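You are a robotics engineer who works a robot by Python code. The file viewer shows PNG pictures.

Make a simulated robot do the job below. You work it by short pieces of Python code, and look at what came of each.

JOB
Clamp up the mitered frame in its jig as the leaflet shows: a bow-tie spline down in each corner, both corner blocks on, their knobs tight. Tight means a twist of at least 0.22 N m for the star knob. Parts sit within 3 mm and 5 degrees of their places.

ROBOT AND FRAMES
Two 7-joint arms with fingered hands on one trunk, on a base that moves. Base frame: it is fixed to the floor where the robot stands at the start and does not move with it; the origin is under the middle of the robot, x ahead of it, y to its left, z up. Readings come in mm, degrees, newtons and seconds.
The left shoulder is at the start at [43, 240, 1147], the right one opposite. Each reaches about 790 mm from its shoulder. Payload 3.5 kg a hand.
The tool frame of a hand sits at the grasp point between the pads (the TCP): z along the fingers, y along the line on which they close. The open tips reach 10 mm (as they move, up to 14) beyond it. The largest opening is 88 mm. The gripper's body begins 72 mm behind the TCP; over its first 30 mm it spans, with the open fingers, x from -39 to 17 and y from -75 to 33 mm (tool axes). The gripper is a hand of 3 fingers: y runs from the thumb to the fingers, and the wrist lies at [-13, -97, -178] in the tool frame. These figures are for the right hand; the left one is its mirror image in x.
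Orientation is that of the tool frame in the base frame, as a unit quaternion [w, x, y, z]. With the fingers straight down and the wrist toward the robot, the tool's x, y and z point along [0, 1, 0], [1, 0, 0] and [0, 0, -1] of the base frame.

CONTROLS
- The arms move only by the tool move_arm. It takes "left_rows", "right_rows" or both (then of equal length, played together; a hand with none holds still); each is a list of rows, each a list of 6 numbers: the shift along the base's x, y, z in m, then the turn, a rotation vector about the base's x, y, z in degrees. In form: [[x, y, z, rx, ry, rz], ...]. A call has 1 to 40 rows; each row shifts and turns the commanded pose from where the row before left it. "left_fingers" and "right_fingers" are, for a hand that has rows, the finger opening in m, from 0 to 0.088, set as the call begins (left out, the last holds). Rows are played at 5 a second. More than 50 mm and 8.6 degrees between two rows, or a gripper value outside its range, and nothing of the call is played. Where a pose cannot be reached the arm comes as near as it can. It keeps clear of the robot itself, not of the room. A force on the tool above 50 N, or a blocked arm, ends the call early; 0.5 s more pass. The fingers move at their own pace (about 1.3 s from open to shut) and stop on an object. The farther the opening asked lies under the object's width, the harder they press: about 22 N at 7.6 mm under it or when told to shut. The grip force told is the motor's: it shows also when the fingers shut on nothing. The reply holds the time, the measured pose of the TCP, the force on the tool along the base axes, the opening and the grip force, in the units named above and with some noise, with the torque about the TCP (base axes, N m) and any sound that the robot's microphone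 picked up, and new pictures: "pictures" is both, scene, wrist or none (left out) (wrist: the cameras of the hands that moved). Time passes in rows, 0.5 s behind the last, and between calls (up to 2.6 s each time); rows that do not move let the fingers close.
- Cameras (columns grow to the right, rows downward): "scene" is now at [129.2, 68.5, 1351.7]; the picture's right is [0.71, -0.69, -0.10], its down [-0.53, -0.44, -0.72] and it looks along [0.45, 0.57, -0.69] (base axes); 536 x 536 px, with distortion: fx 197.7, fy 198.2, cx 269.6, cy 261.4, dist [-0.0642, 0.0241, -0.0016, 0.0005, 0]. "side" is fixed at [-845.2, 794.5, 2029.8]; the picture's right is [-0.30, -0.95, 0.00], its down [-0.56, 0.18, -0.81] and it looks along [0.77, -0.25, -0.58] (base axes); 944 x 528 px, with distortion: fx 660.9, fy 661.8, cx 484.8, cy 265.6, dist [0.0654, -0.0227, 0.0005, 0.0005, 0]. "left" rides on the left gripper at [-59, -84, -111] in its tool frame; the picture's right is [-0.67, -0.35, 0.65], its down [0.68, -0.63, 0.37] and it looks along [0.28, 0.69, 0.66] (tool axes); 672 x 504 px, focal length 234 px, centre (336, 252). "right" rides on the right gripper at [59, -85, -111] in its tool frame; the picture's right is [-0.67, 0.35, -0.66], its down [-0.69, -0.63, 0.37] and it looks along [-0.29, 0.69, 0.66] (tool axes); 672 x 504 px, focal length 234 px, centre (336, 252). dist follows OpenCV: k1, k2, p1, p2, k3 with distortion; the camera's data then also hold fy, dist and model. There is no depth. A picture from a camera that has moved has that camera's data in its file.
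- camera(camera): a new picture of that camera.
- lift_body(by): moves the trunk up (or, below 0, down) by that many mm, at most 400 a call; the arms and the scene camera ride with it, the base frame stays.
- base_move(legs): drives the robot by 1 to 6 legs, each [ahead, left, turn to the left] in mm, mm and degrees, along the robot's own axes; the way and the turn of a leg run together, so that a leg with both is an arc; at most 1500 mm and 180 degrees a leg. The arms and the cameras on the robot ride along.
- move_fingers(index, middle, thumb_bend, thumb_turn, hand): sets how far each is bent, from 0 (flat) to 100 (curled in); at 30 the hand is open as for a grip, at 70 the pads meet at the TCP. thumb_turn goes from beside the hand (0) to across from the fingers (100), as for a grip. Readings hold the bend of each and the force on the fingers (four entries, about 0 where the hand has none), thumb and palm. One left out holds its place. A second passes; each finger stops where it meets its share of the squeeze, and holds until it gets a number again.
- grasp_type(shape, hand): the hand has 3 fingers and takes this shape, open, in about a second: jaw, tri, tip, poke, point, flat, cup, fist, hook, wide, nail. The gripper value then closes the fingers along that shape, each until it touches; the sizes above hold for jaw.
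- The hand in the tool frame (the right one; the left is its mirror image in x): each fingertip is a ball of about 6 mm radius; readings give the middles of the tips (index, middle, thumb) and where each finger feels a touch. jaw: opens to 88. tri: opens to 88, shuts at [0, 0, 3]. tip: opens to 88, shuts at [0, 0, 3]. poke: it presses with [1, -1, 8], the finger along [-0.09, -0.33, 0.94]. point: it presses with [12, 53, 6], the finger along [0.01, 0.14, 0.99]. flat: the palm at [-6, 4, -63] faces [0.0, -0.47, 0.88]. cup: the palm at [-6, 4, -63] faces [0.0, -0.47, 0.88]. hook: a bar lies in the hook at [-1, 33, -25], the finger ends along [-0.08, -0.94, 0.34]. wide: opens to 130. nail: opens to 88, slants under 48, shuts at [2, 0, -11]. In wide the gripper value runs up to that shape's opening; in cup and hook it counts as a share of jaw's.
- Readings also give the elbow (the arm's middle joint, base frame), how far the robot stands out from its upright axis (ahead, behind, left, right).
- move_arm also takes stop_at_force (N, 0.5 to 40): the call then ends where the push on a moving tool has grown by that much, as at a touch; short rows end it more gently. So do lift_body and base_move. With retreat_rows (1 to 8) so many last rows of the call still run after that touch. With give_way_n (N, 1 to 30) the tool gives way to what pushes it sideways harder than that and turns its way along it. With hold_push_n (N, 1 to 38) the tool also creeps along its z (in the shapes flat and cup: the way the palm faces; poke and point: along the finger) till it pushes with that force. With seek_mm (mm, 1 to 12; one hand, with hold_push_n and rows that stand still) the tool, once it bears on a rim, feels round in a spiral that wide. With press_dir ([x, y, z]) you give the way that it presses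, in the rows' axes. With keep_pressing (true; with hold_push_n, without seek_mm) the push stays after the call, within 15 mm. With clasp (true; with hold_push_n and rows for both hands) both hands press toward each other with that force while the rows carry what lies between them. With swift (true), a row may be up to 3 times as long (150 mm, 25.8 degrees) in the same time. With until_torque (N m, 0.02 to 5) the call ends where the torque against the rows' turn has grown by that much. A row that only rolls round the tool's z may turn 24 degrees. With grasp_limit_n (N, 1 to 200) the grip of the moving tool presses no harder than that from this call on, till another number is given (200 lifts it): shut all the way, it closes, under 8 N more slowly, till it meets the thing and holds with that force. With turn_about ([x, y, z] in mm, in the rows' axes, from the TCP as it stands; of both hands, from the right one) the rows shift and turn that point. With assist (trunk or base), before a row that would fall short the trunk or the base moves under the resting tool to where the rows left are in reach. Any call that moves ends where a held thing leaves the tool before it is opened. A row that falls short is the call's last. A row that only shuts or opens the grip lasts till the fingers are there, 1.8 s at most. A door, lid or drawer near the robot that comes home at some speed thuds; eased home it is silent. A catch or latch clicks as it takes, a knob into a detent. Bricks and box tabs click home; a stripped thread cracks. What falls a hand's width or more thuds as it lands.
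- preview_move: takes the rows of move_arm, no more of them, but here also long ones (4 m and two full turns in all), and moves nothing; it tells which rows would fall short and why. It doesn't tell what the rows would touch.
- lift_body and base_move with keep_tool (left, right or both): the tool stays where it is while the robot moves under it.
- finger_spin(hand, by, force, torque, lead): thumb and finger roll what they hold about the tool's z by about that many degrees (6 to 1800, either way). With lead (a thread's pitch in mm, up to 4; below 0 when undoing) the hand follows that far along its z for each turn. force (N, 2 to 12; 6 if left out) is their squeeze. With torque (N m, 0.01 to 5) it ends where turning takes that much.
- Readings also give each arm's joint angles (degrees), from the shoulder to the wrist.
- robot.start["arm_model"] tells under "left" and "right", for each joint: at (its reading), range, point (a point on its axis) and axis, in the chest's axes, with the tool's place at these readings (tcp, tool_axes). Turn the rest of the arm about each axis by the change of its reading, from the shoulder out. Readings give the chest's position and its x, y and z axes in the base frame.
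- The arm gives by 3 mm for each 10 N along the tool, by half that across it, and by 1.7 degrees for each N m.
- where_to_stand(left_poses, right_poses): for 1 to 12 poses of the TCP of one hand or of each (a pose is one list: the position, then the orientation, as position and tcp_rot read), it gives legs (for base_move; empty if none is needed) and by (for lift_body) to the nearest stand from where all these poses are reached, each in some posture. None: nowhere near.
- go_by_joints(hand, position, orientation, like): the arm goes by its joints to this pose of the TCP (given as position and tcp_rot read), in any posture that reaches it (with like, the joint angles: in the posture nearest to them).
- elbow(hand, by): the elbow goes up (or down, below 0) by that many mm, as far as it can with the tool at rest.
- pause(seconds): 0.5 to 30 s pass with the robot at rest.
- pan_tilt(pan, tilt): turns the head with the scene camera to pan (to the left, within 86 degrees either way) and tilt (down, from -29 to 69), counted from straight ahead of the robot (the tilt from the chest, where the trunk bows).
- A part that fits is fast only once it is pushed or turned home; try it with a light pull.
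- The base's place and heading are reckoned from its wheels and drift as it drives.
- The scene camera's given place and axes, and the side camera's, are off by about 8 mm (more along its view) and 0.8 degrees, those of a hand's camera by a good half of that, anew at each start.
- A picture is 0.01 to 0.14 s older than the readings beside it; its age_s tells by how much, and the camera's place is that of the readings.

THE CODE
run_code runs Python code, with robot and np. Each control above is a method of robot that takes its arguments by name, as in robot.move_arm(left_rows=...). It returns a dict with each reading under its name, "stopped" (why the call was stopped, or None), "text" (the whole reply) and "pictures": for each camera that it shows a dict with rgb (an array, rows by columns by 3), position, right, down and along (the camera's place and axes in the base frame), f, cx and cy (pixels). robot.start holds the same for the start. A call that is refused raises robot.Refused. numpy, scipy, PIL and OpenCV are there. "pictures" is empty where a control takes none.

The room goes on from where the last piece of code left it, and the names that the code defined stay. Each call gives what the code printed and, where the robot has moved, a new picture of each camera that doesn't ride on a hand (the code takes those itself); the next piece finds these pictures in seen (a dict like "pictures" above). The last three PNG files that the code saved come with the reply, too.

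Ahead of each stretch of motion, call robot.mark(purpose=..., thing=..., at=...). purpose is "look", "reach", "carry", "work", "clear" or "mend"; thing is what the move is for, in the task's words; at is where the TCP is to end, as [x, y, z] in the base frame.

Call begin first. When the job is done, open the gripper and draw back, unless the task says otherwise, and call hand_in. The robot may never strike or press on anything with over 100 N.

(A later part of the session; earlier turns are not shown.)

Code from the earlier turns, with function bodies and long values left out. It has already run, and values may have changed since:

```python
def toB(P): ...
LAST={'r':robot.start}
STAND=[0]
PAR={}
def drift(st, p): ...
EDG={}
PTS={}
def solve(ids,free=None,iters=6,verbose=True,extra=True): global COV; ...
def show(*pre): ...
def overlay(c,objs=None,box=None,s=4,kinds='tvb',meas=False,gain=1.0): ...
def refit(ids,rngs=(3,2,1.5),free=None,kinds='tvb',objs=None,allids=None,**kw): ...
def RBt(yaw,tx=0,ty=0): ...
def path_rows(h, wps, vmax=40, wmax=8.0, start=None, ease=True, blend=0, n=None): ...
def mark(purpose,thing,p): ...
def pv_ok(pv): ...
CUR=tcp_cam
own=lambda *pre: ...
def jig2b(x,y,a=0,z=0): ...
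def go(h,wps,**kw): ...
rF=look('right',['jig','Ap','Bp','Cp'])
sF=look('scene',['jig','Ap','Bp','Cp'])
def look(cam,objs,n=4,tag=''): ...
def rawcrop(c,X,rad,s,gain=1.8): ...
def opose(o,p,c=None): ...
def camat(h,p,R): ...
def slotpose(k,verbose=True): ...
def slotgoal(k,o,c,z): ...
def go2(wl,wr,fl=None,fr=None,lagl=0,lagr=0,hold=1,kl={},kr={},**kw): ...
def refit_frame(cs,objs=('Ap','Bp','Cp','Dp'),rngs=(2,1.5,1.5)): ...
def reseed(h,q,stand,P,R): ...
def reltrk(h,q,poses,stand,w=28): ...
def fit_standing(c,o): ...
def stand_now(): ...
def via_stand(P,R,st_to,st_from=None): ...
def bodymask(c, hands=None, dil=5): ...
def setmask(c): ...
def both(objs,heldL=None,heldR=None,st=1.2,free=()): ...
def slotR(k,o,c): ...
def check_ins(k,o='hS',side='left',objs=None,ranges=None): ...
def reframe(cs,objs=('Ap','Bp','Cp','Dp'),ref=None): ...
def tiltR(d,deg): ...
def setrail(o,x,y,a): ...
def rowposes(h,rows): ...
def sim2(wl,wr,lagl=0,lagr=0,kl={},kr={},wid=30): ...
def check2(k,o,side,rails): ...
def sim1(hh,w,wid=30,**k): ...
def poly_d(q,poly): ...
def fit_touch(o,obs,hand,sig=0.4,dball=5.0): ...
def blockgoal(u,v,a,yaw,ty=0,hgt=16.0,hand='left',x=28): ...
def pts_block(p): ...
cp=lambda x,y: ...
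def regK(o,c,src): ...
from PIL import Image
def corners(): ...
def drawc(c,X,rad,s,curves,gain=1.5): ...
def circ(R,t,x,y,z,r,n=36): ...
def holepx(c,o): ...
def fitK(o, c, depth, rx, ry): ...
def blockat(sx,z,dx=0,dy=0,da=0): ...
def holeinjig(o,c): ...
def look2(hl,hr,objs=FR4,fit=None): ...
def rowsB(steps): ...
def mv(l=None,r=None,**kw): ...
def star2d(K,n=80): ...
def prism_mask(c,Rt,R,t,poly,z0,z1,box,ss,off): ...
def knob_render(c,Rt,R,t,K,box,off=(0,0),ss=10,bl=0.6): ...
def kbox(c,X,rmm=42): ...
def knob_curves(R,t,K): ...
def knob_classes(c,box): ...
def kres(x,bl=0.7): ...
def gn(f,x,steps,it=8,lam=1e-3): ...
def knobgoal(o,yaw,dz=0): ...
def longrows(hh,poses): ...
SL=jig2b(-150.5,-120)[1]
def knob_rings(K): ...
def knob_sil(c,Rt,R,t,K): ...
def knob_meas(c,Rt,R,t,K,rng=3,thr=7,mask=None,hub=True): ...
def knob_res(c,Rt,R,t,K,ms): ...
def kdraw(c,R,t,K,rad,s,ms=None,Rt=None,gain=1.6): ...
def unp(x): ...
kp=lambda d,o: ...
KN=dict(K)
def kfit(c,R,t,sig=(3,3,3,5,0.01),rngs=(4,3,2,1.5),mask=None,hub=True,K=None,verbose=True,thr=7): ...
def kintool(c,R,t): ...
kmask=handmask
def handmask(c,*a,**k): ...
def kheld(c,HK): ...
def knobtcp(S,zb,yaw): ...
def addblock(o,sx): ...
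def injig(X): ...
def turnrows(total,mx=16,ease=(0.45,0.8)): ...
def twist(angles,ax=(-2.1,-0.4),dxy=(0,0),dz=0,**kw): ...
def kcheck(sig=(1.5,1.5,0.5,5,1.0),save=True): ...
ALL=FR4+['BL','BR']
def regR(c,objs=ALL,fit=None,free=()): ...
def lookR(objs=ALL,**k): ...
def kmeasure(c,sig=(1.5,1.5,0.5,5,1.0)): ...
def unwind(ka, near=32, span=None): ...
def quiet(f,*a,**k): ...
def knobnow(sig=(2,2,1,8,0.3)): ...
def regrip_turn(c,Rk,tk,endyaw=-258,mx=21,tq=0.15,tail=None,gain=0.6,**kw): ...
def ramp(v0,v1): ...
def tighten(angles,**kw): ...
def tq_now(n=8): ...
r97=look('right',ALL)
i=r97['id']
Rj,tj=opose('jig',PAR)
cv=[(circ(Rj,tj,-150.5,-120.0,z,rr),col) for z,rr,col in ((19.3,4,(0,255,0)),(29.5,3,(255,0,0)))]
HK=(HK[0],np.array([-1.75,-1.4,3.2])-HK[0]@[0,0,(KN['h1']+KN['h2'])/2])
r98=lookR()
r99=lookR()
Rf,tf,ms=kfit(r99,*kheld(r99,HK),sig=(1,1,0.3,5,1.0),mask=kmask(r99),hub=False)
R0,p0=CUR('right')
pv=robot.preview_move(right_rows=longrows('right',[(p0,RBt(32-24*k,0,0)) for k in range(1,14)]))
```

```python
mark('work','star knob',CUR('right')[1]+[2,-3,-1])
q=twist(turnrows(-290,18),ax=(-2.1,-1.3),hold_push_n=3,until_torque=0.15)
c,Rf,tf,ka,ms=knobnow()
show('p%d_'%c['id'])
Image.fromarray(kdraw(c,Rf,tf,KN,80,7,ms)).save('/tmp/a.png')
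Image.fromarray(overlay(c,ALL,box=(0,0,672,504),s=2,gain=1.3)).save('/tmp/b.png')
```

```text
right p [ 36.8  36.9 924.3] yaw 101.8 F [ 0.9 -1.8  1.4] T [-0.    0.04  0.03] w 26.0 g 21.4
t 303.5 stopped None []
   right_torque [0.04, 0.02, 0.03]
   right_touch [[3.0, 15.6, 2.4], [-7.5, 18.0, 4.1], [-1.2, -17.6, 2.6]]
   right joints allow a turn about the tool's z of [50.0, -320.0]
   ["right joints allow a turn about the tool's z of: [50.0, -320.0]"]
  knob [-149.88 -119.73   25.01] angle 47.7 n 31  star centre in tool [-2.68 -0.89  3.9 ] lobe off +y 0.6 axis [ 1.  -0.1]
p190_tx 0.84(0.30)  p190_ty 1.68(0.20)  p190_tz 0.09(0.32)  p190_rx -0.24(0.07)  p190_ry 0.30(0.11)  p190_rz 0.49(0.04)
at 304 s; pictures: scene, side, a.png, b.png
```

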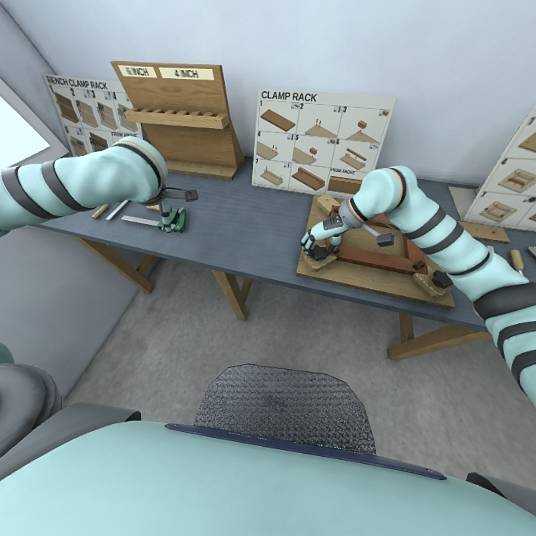

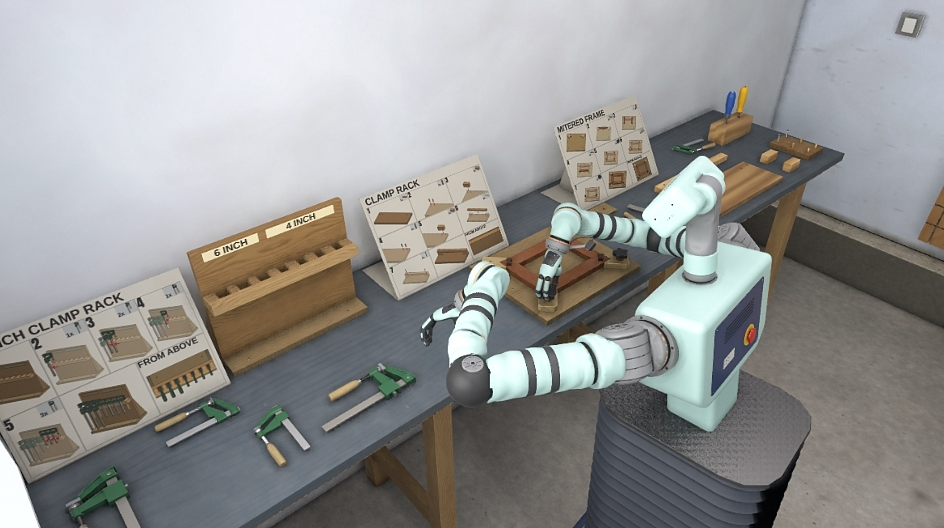

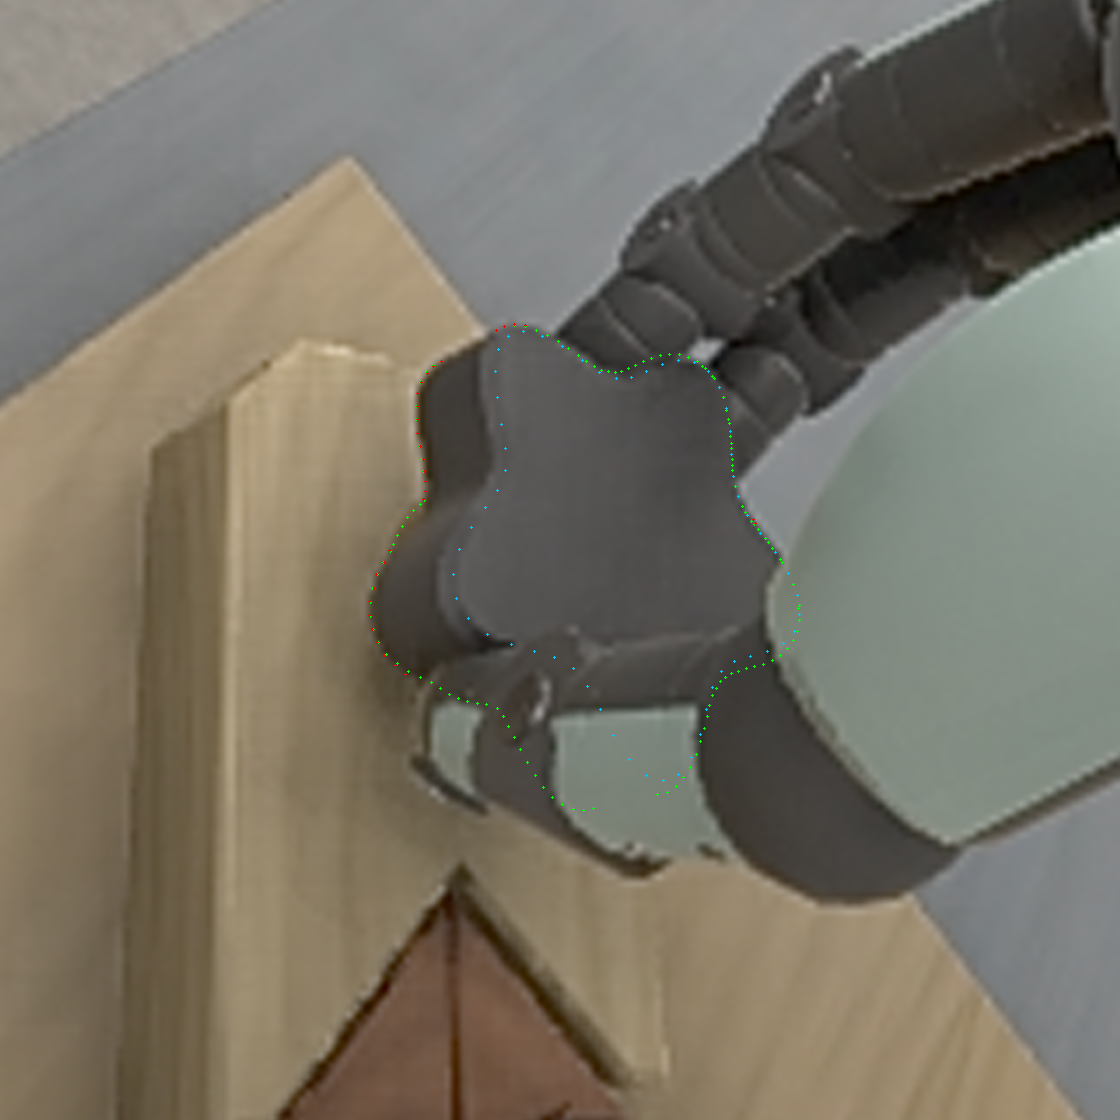

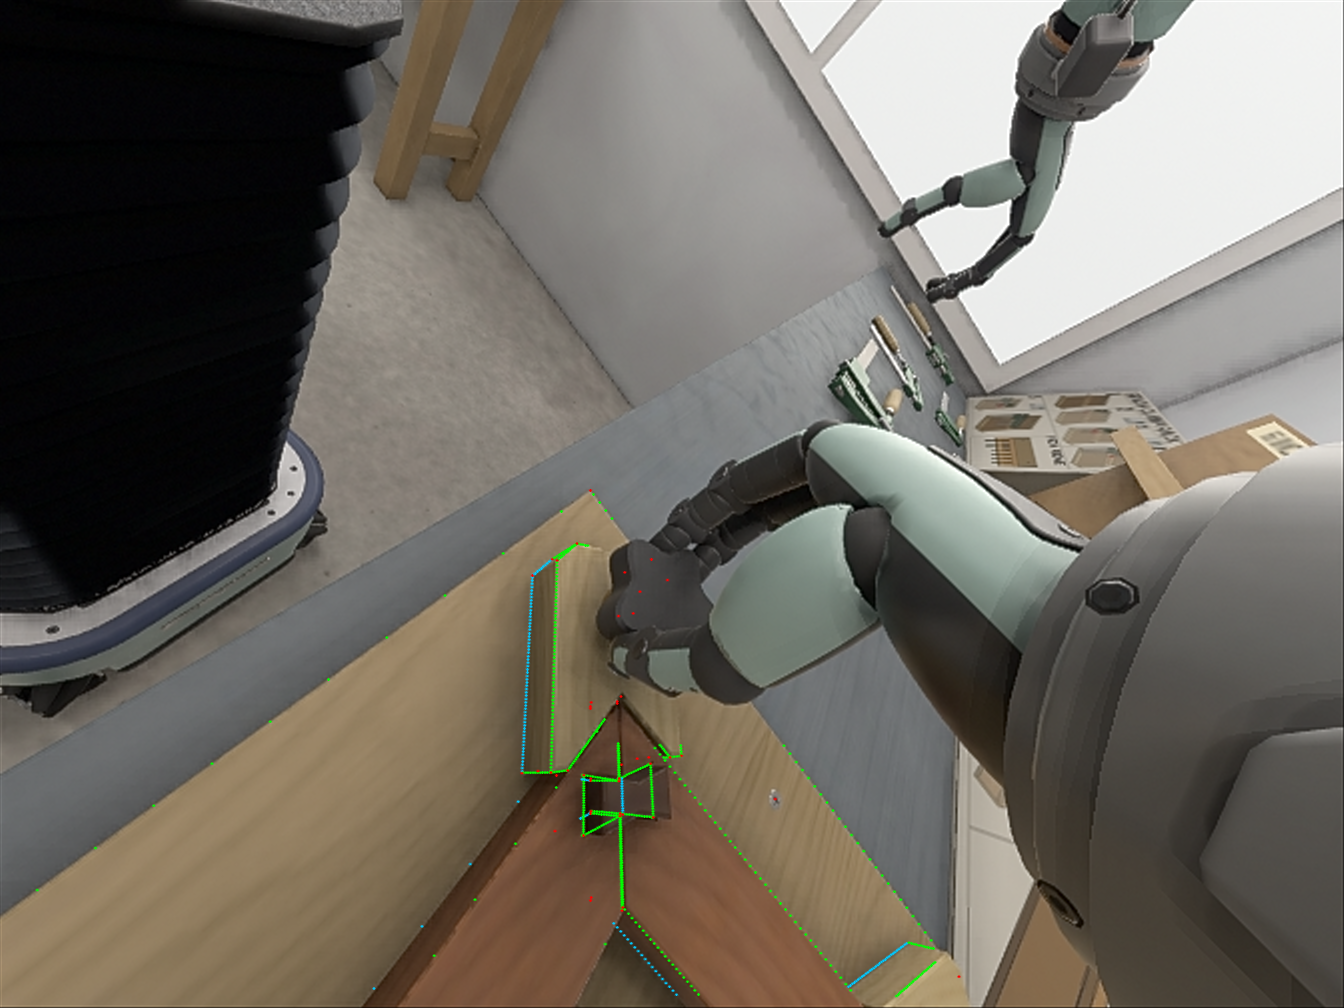

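```python
D_,d_=drift(STAND[0],PAR); print('elbow',(D_@toB(LAST['r']['right_elbow'])+d_).round(0))
el=D_@toB(LAST['r']['right_elbow'])+d_
assert el[2]>975 or el[1]<-80
def knobnow(sig=(2,2,1,8,0.3)):
    c=quiet(lookR); R,t,ms=quiet(kmeasure,c,sig); a=np.degrees(np.arctan2(R[1,0],R[0,0]))%72
    print('  knob',injig(t),'angle %.1f'%a,'n',len(ms),end=''); kintool(c,R,t); return c,R,t,a,ms
ZS=[]
for k in range(4):
    mark('work','star knob',SL+[0,0,46-k])
    unwind(ka+2); c,Rf,tf,ka,ms=knobnow(); z0=injig(tf)[2]
    if abs(z0-(25.0-k))>0.9 or len(ms)<30: print('unexpected'); break
    q=regrip_turn(c,Rf,tf,mx=20); c,Rf,tf,ka,ms=knobnow(); ZS.append((z0,injig(tf)[2]))
    if q['stopped'] or np.linalg.norm(q['right_ft_force'])>14: break
print(ZS)
Image.fromarray(kdraw(c,Rf,tf,KN,80,7,ms)).save('/tmp/a.png')
```

```text
elbow [ 367.  -64. 1010.]
right p [ 33.5  38.2 924.5] yaw 29.8 F [-0.5 -0.6  0.3] T [-0.02 -0.    0.05] w 57.2 g 0.0
t 308.1 stopped None []
  knob [-150.19 -120.01   25.21] angle 46.8 n 57  star centre in tool [-3.27 -1.09  2.54] lobe off +y 1.1 axis [ 0.1 -0. ]
centring [ 1.49 -0.06  0.76] -1.1
right p [ 37.3  37.5 923.8] yaw 101.6 F [ 1.4 -4.1  0. ] T [0.02 0.05 0.05] w 25.8 g 22.1
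t 313.4 stopped None []
  touch [[2.8, 17.1, 3.0], [-7.9, 18.9, 4.1], [0.2, -18.2, 1.7]] q [57.3, 39.1, -36.2, 103.0, -124.7, 97.8, 117.2] ff [16.5, 11.1, 0.0, 0.0, 21.1, 0.1]
  knob [-150.02 -119.72   24.08] angle 46.3 n 32  star centre in tool [-2.71  0.    3.94] lobe off +y 1.9 axis [0.5 0.1]
right p [ 34.7  38.1 922.2] yaw 29.0 F [ 0.1  0.6 -0.8] T [-0.01  0.01  0.02] w 57.8 g 0.1
t 318.0 stopped None []
  knob [-150.32 -119.91   24.03] angle 45.7 n 58  star centre in tool [-1.91  0.61  1.76] lobe off +y 1.4 axis [-0.1 -0.2]
centring [-0.52  0.76  1.53] -1.4
right p [ 35.7  39.1 922.1] yaw 101.1 F [-1.1  2.5  1.3] T [0.01 0.04 0.05] w 28.7 g 22.5
t 322.0 stopped None []
  touch [[4.6, 20.2, 2.9], [-9.2, 15.7, 4.6], [-0.6, -20.6, 2.0]] q [57.5, 39.2, -36.6, 103.2, -124.9, 97.5, 118.0] ff [12.0, 8.9, 0.1, 0.0, 18.5, 0.0]
  knob [-150.47 -118.13   23.25] angle 48.4 n 12  star centre in tool [-2.13 -0.03  3.4 ] lobe off +y -0.6 axis [ 0.5 -0. ]
right p [ 33.5  38.6 921.5] yaw 31.2 F [ 0.7 -0.1  0.5] T [-0.01 -0.02 -0.02] w 56.7 g 0.0
t 326.8 stopped None []
  knob [-150.14 -119.93   23.13] angle 68.9 n 37  star centre in tool [-3.41 -1.37  2.11] lobe off +y -19.7 axis [ 0.1 -0.1]
centring [ 1.76 -0.18  1.19] 19.7
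right p [ 37.8  38.2 922.5] yaw 101.4 F [ 0.6 -3.9  0.9] T [-0.01  0.03  0.05] w 28.0 g 21.5
t 331.1 stopped None []
  touch [[4.1, 19.0, 2.9], [-6.9, 18.1, 2.9], [0.8, -17.8, 1.6]] q [56.9, 38.9, -35.9, 102.9, -125.0, 97.8, 117.0] ff [14.5, 9.6, 0.1, 0.0, 17.2, 0.1]
  knob [-150.35 -119.74   21.63] angle 53.1 n 25  star centre in tool [-1.89  1.32  4.93] lobe off +y -5.3 axis [0.5 0.3]
right p [ 36.   38.7 921.4] yaw 35.6 F [ 0.1 -0.   0.5] T [-0.02 -0.02 -0.05] w 57.1 g 0.1
t 335.8 stopped None []
  knob [-150.23 -119.97   22.14] angle 50.3 n 64  star centre in tool [-1.59 -0.62  2.98] lobe off +y 3.4 axis [-0.1  0. ]
centring [-0.15 -0.5   0.32] -3.4
right p [ 36.7  36.3 919.2] yaw 101.4 F [-1.5 -0.8  0.3] T [0.   0.03 0.06] w 26.6 g 22.4
t 340.6 stopped None []
  touch [[2.8, 16.8, 3.7], [-8.7, 19.4, 3.1], [0.6, -17.1, 2.0]] q [55.8, 37.9, -34.7, 102.9, -126.6, 99.3, 116.1] ff [19.8, 13.3, 0.1, 0.1, 20.9, 0.0]
  knob [-150.2  -119.81   20.75] angle 44.1 n 34  star centre in tool [-2.46  0.69  4.07] lobe off +y 3.7 axis [0.6 0.3]
[(np.float64(25.21), np.float64(24.08)), (np.float64(24.03), np.float64(23.25)), (np.float64(23.13), np.float64(21.63)), (np.float64(22.14), np.float64(20.75))]
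at 341 s; pictures: scene, side, a.png
```

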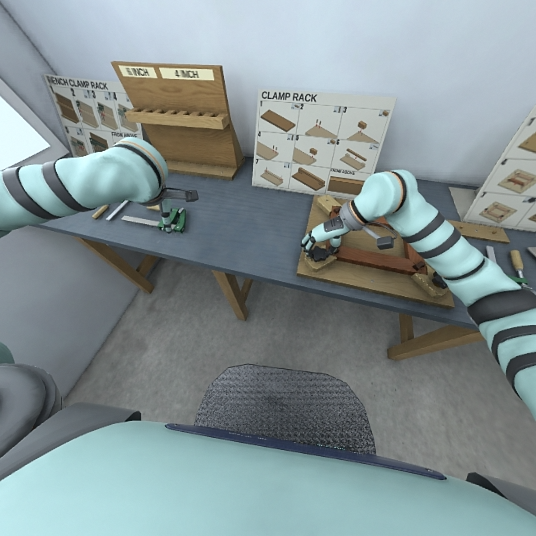

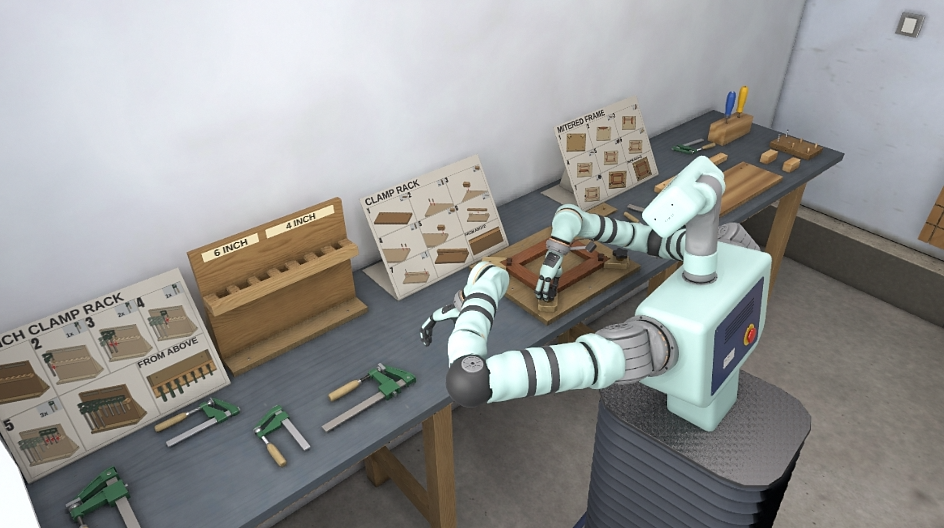

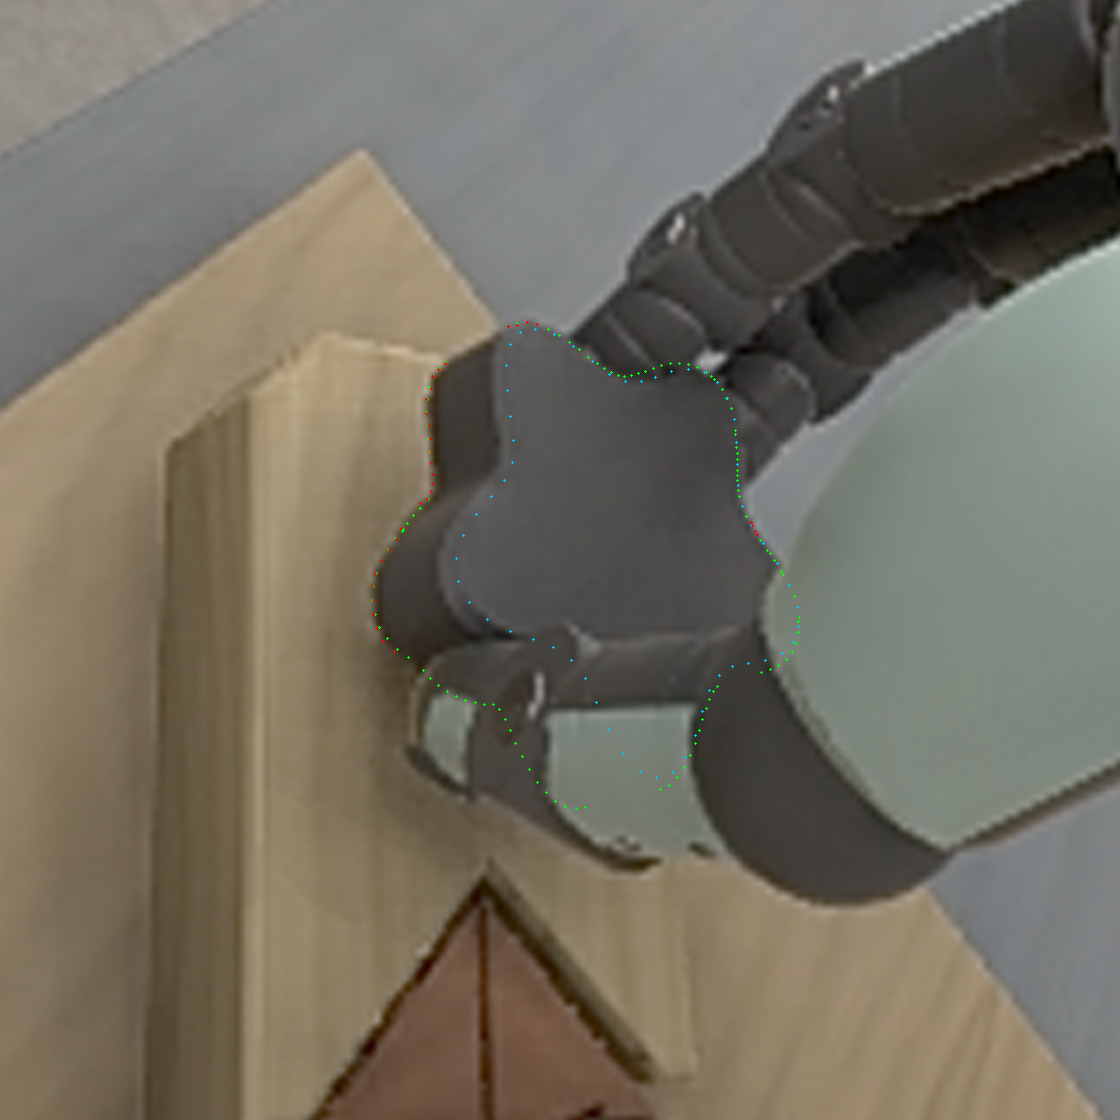

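```python
mark('work','star knob',SL+[0,0,42])
unwind(ka+2); c,Rf,tf,ka,ms=knobnow()
q=regrip_turn(c,Rf,tf,tail=ramp(19,11),tq=0.13); c,Rf,tf,ka,ms=knobnow()
Image.fromarray(kdraw(c,Rf,tf,KN,80,7,ms)).save('/tmp/a.png')
```

```text
right p [ 36.   38.2 919.8] yaw 26.8 F [-0.8 -0.1  0.3] T [-0.02 -0.02  0.01] w 57.7 g 0.1
t 345.3 stopped None []
  knob [-150.18 -119.95   21.09] angle 43.3 n 60  star centre in tool [-1.02  0.37  2.5 ] lobe off +y 1.5 axis [-0.1 -0.1]
centring [-1.18  0.16  0.8 ] -1.5
right p [ 36.6  37.7 919.8] yaw 101.4 F [ 0.6 -0.7 -0.2] T [-0.01  0.01  0.03] w 27.3 g 15.6
t 351.4 stopped None []
  touch [[3.5, 17.3, 3.2], [-7.1, 19.7, 2.8], [0.0, -17.9, 1.6]] q [56.2, 38.1, -35.1, 103.2, -126.7, 99.0, 116.5] ff [12.9, 9.5, 0.0, 0.0, 16.2, 0.0]
  knob [-149.94 -119.77   20.2 ] angle 46.3 n 35  star centre in tool [-1.96  0.01  4.3 ] lobe off +y 1.5 axis [0.4 0.1]
at 351 s; pictures: scene, side, a.png
```

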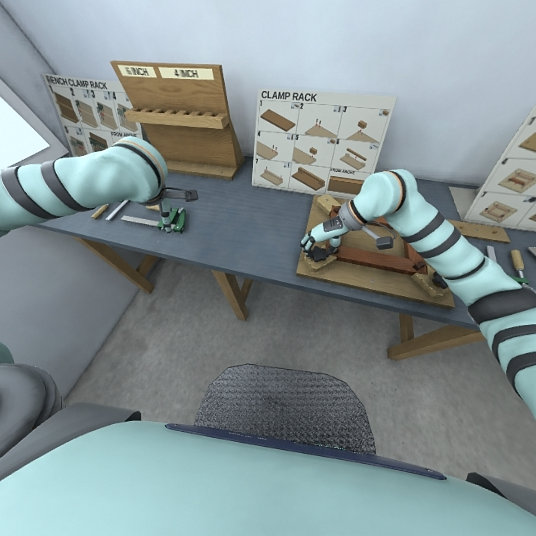

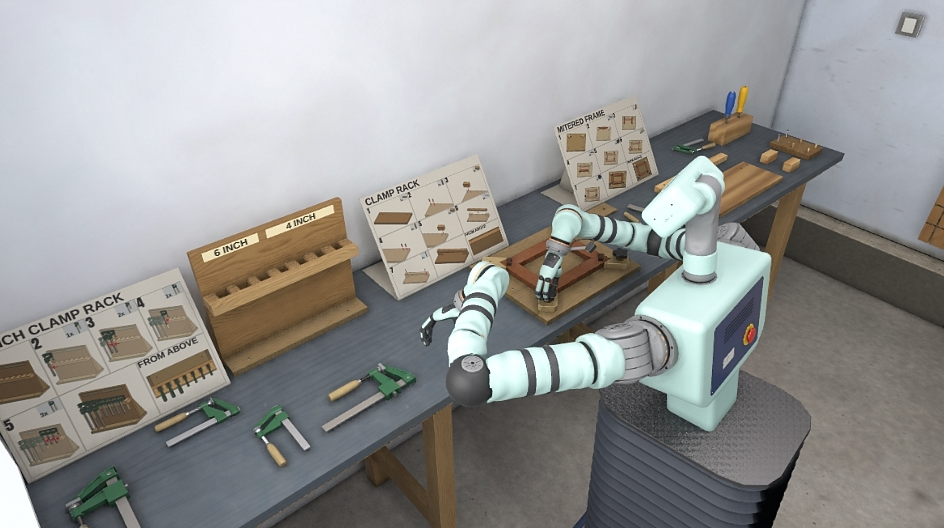

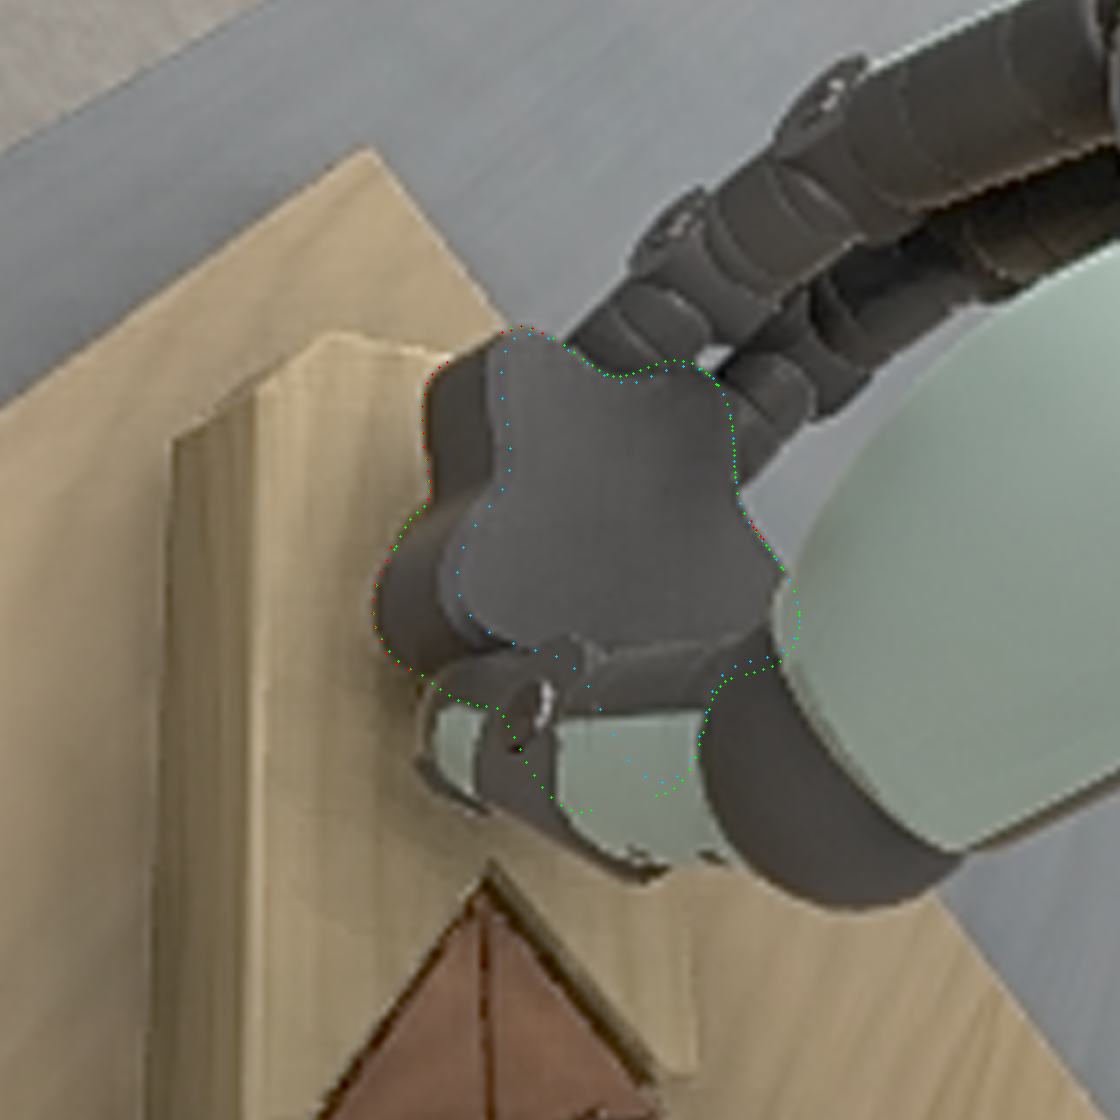

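```python
mark('work','star knob',SL+[0,0,41.5])
unwind(ka+2); c,Rf,tf,ka,ms=knobnow()
q=regrip_turn(c,Rf,tf,tail=ramp(10,9),tq=0.13); c,Rf,tf,ka,ms=knobnow()
Image.fromarray(kdraw(c,Rf,tf,KN,80,7,ms)).save('/tmp/a.png')
```

```text
right p [ 35.4  38.4 919.3] yaw 29.1 F [-0.3 -0.2  0.4] T [0.   0.03 0.03] w 58.1 g 0.0
t 356.1 stopped None []
  knob [-150.26 -119.85   19.97] angle 46.0 n 60  star centre in tool [-2.34 -0.75  3.32] lobe off +y 1.1 axis [-0.2  0.1]
centring [ 0.51 -0.23 -0.02] -1.1
right p [ 36.2  42.6 918. ] yaw -88.2 F [ 3.3  1.2 -0.5] T [0.02 0.01 0.07] w 26.2 g 22.2
t 361.0 stopped stopped in row 16 (right hand): the torque grew by the amount asked; the commanded pose is now the measured one []
  touch [[5.2, 17.1, 2.6], [-7.3, 19.6, 4.2], [1.1, -18.7, 2.2]] q [110.3, 24.3, -101.3, 86.5, -122.5, 126.8, -49.7] ff [17.9, 10.5, 0.0, 0.0, 19.9, 0.0]
  knob [-150.48 -119.02   20.17] angle 3.3 n 30  star centre in tool [-1.68 -0.1   3.33] lobe off +y -1.3 axis [0.3 0.3]
at 361 s; pictures: scene, side, a.png
```

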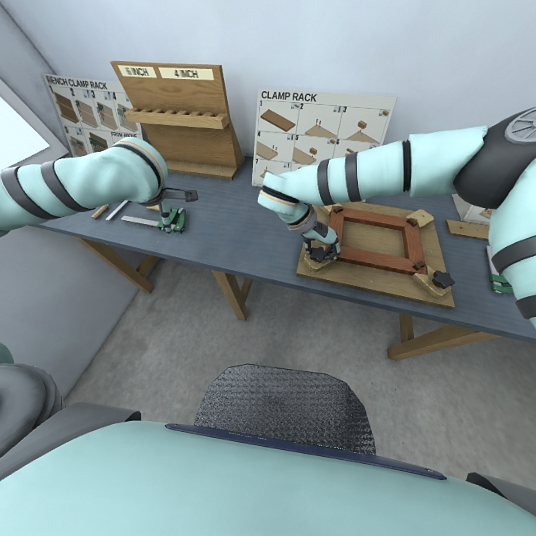

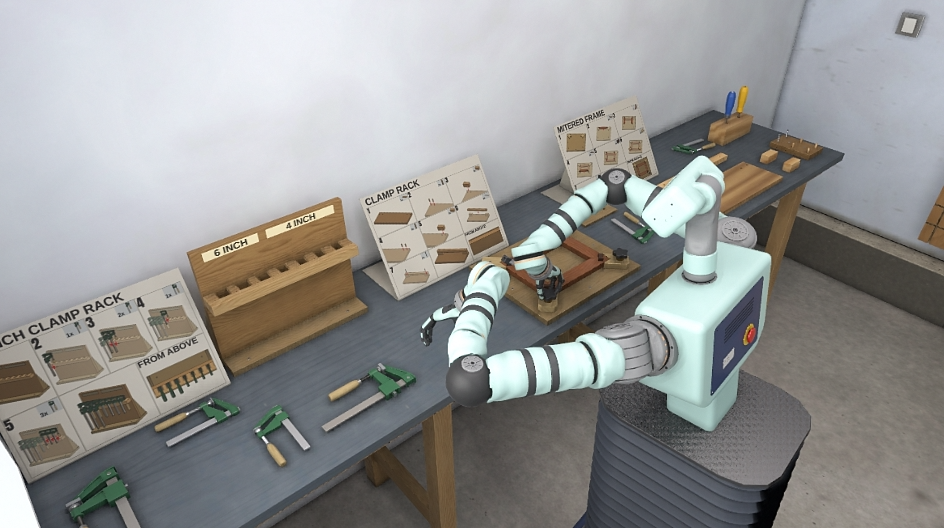

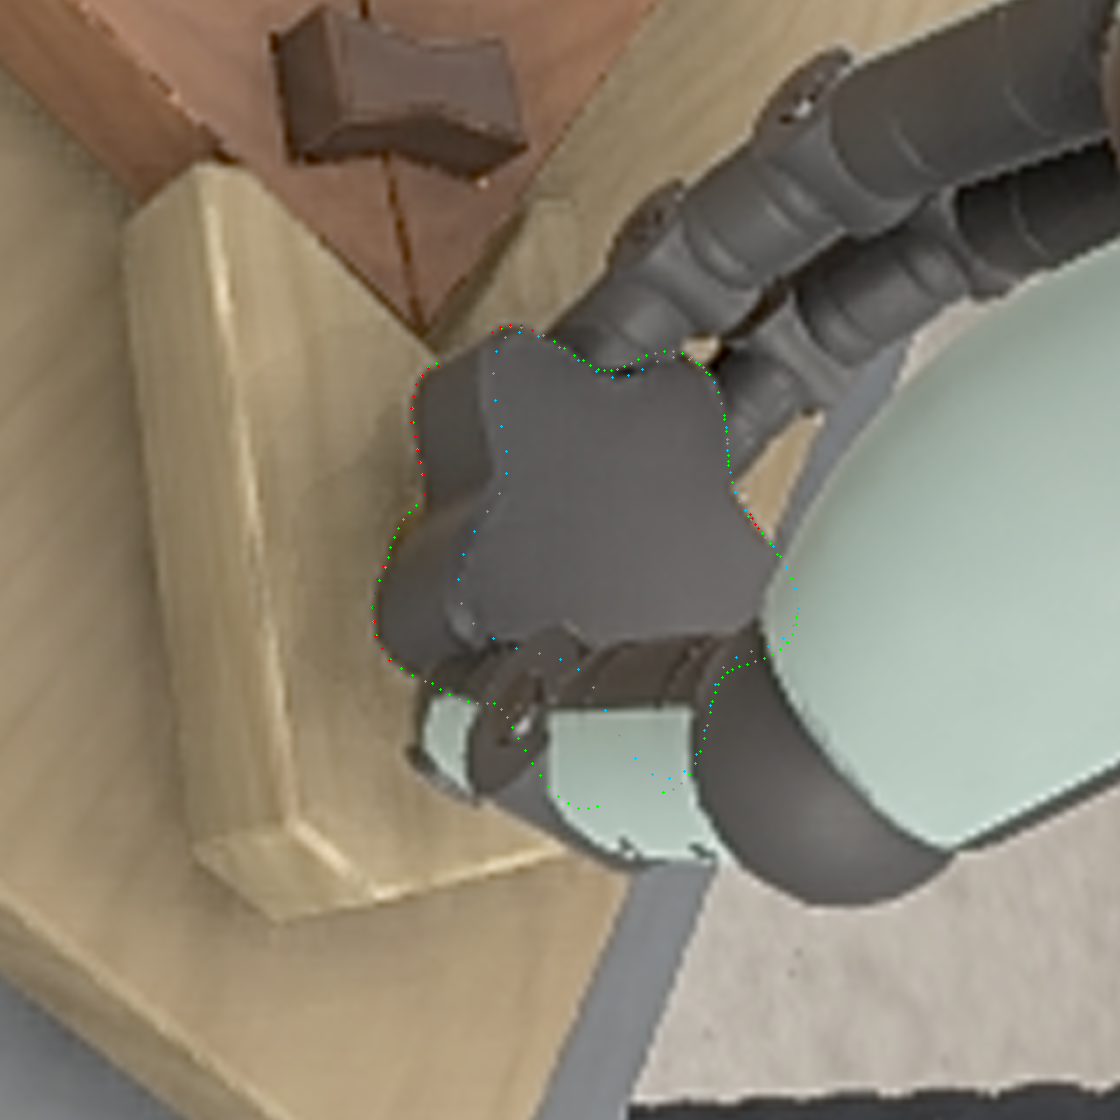

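```python
mark('work','star knob',CUR('right')[1])
q=tighten([-3.0]*16,until_torque=0.22)
c,Rf,tf,ka,ms=knobnow()
Image.fromarray(kdraw(c,Rf,tf,KN,80,7,ms)).save('/tmp/a.png')
```

```text
right p [ 37.5  42.2 918.5] yaw -108.6 F [1.7 0.1 1.1] T [-0.01 -0.03  0.28] w 26.2 g 22.3
t 364.4 stopped stopped in row 8 (right hand): the torque grew by the amount asked; the commanded pose is now the measured one []
  touch [[2.5, 17.6, 3.2], [-7.3, 18.9, 3.8], [2.5, -17.6, 2.7]] ff [22.0, 13.1, 0.0, 0.0, 21.8, 0.0]
   ["right joints allow a turn about the tool's z of: [200.0, -180.0]", 'stopped in row 8 (right hand): the torque grew by the amount asked; the commanded pose is now the measured one']
  knob [-150.3  -118.89   19.81] angle 54.0 n 29  star centre in tool [-2.32 -0.31  3.51] lobe off +y -0.4 axis [0.4 0.5]
at 364 s; pictures: scene, side, a.png
```

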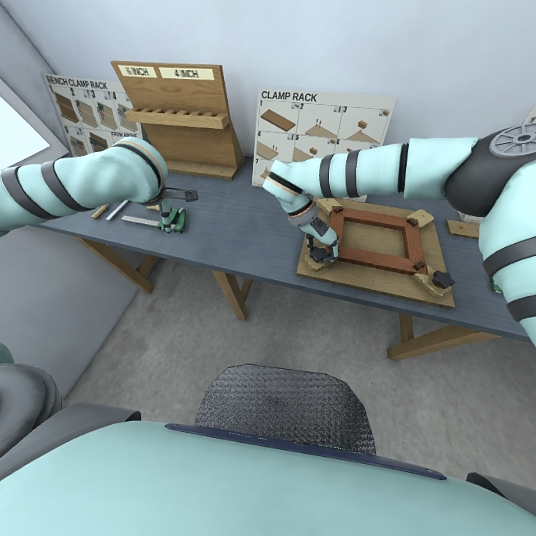

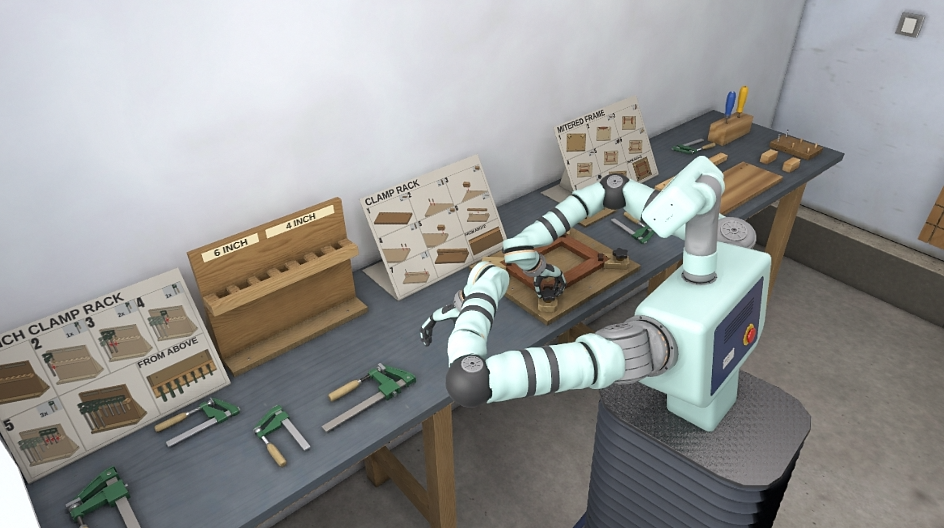

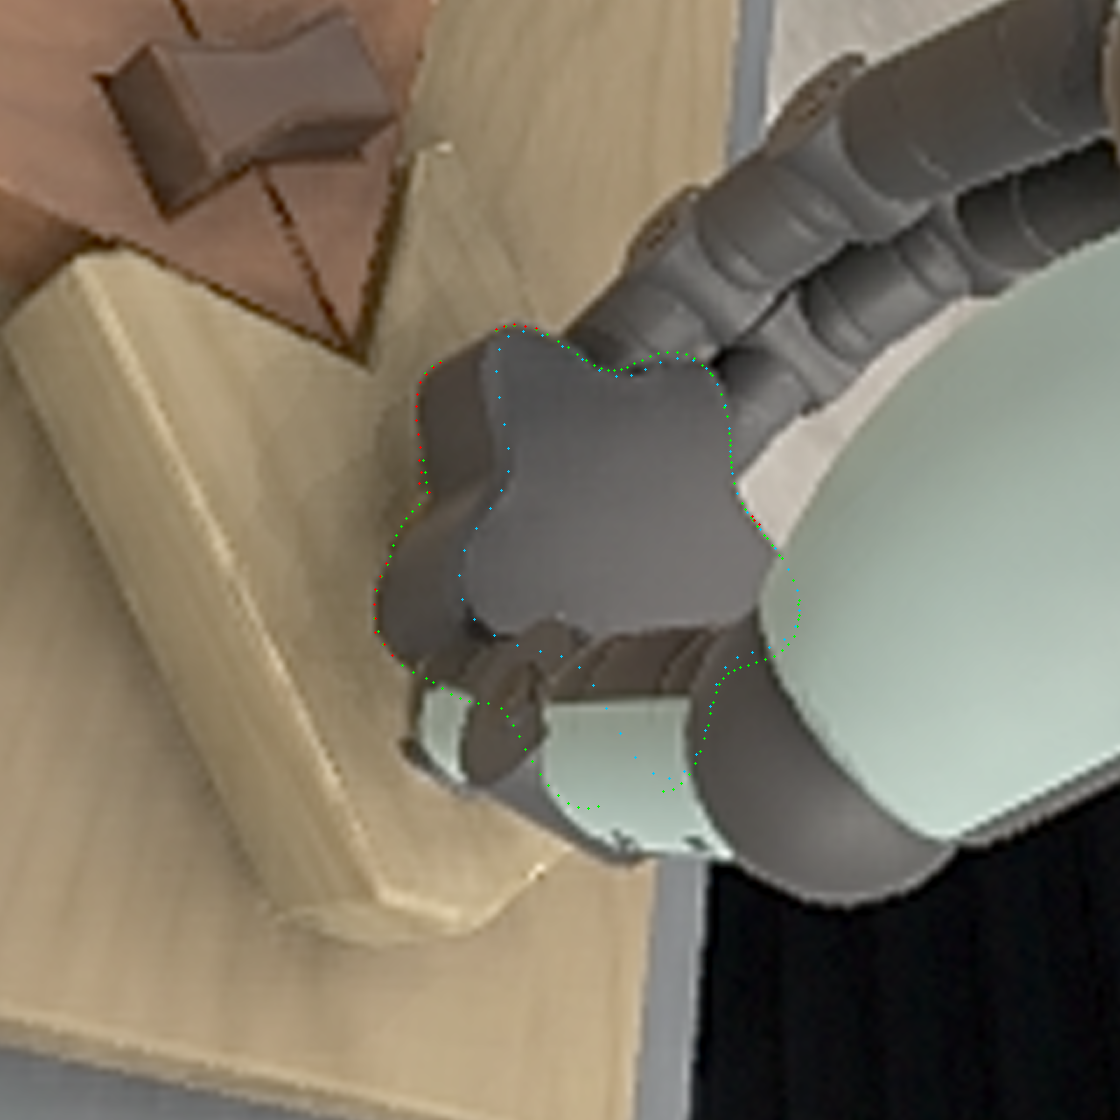

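```python
R0,p0=CUR('right'); Pf=np.array([300,-45,1020.])
mark('clear','star knob',Pf)
q=mv(None,[(0,0,0)],right_fingers=0.064)
R0,p0=CUR('right')
w=[(p0+[0,0,26],R0,12),(p0+[45,-22,70],RBt(-85,0,0)),(Pf,RBt(10,0,0))]
sim1('right',w,64)
r=go('right',w,hold=0)
rF=lookR(); lF=look('left',ALL); sF=look('scene',ALL)
Image.fromarray(overlay(rF,ALL,box=(0,0,672,504),s=2,gain=1.3)).save('/tmp/b.png')
Image.fromarray(rawcrop(rF,jig2b(0,-20,0,15)[1],170,4,1.3)).save('/tmp/a.png')
Image.fromarray(rawcrop(sF,jig2b(0,0,0,15)[1],95,6,1.3)).save('/tmp/c.png')
```

```text
right p [ 36.4  42.  918.1] yaw -109.0 F [ 0.5 -0.   0.6] T [ 0.   -0.02 -0.01] w 64.1 g 0.1
t 365.8 stopped None []
rows 19 {}
PREVIEW right hand would fall short: row 13, 14, 15, 16, 17, 18, 19 (row 13: joint 4 at its end (1 is at the shoulder); short by 5.0 mm and 2.0 degrees; the last pose is in reach with the trunk moved by 50.0 mm; with assist the robot looks for a place from which the rows are in reach)
right fingertips at the last pose, as now bent (base frame): [[482.0, -44.0, 1018.0], [490.0, -56.0, 1018.0], [422.0, -93.0, 1018.0]]
Traceback (most recent call last):
  File "code200", line 7, in <module>
    r=go('right',w,hold=0)
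  File "code34", line 5, in go
    R0_,p0=CUR(h); r=_go(h,wps,**kw)
                     ~~~^^^^^^^^^^^^
Exception: preview falls short
at 366 s; pictures: scene, side
```

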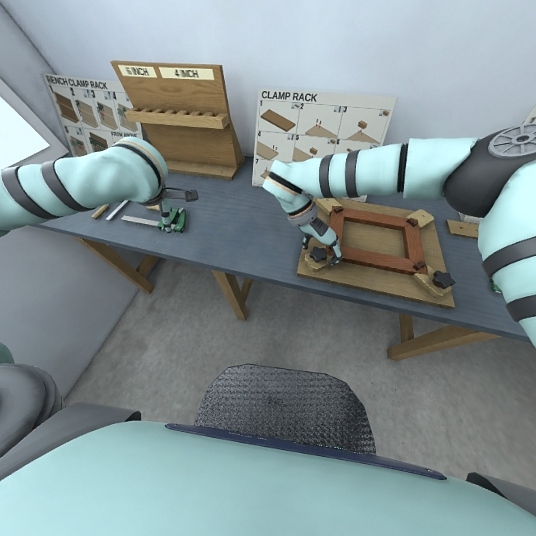

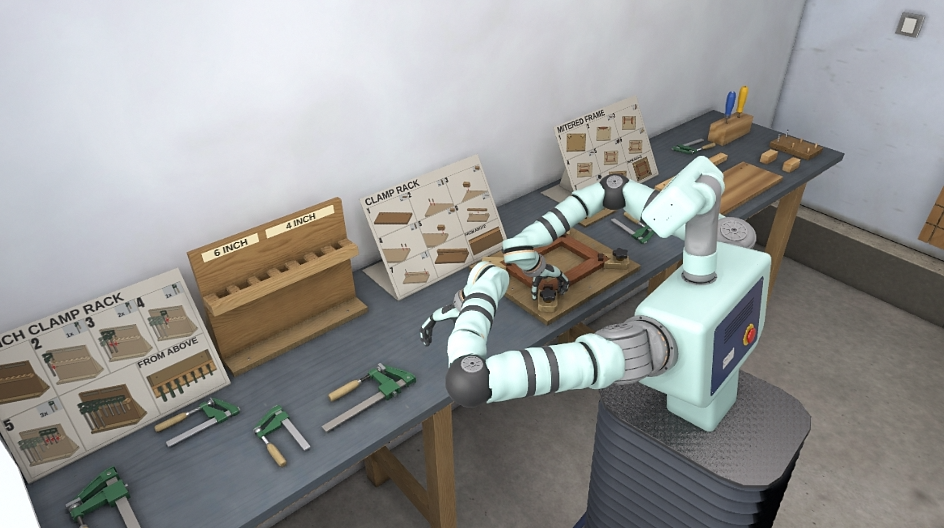

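```python
R0,p0=CUR('right'); good=None
for Pf,yw in (((330,50,1030),10),((350,75,1030),5),((330,90,1030),0),((200,60,1040),-20)):
    Pf=np.array(Pf,float); w=[(p0+[0,0,26],R0,12),(p0+[40,2,72],RBt(-88,0,0)),(Pf,RBt(yw,0,0))]
    pv=robot.preview_move(right_rows=path_rows('right',w)); print(Pf,pv['text'][:120])
    if pv_ok(pv): good=w; break
sim1('right',good,64)
mark('clear','star knob',Pf)
r=go('right',good,hold=0)
rF=lookR(); lF=look('left',ALL); sF=look('scene',ALL)
Image.fromarray(overlay(rF,ALL,box=(0,0,672,504),s=2,gain=1.3)).save('/tmp/b.png')
Image.fromarray(rawcrop(rF,jig2b(0,-20,0,15)[1],170,4,1.3)).save('/tmp/a.png')
Image.fromarray(rawcrop(sF,jig2b(0,0,0,15)[1],95,6,1.3)).save('/tmp/c.png')
```

```text
[ 330.   50. 1030.] every row is in reach
right fingertips at the last pose, as now bent (base frame): [[580.0, -30.0, 1029.0], [589.0, -42.
rows 19 {}
t 370.1 right p [ 330.8   50.2 1032.6] yaw 9.84 zax [-0. -0.] | cam [ 331.2   50.  1031.9] 9.95 | F [-0.3 -0.2 -0.1] T [ 0.02 -0.01  0.01] w 63.8 g 0.1 q [ 124  113 -113  132 -120   64 -151] stopped None
  >> right joints allow a turn about the tool's z of: [330.0, -10.0]
rms {204: (1125, 0.27)}
rms {204: (1126, 0.27)}
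p204_tx 2.12(0.30)  p204_ty 1.19(0.18)  p204_tz 0.14(0.21)  p204_rx -0.09(0.04)  p204_ry 0.14(0.05)  p204_rz 0.25(0.02)
at 370 s; pictures: scene, side, b.png, a.png, c.png
```

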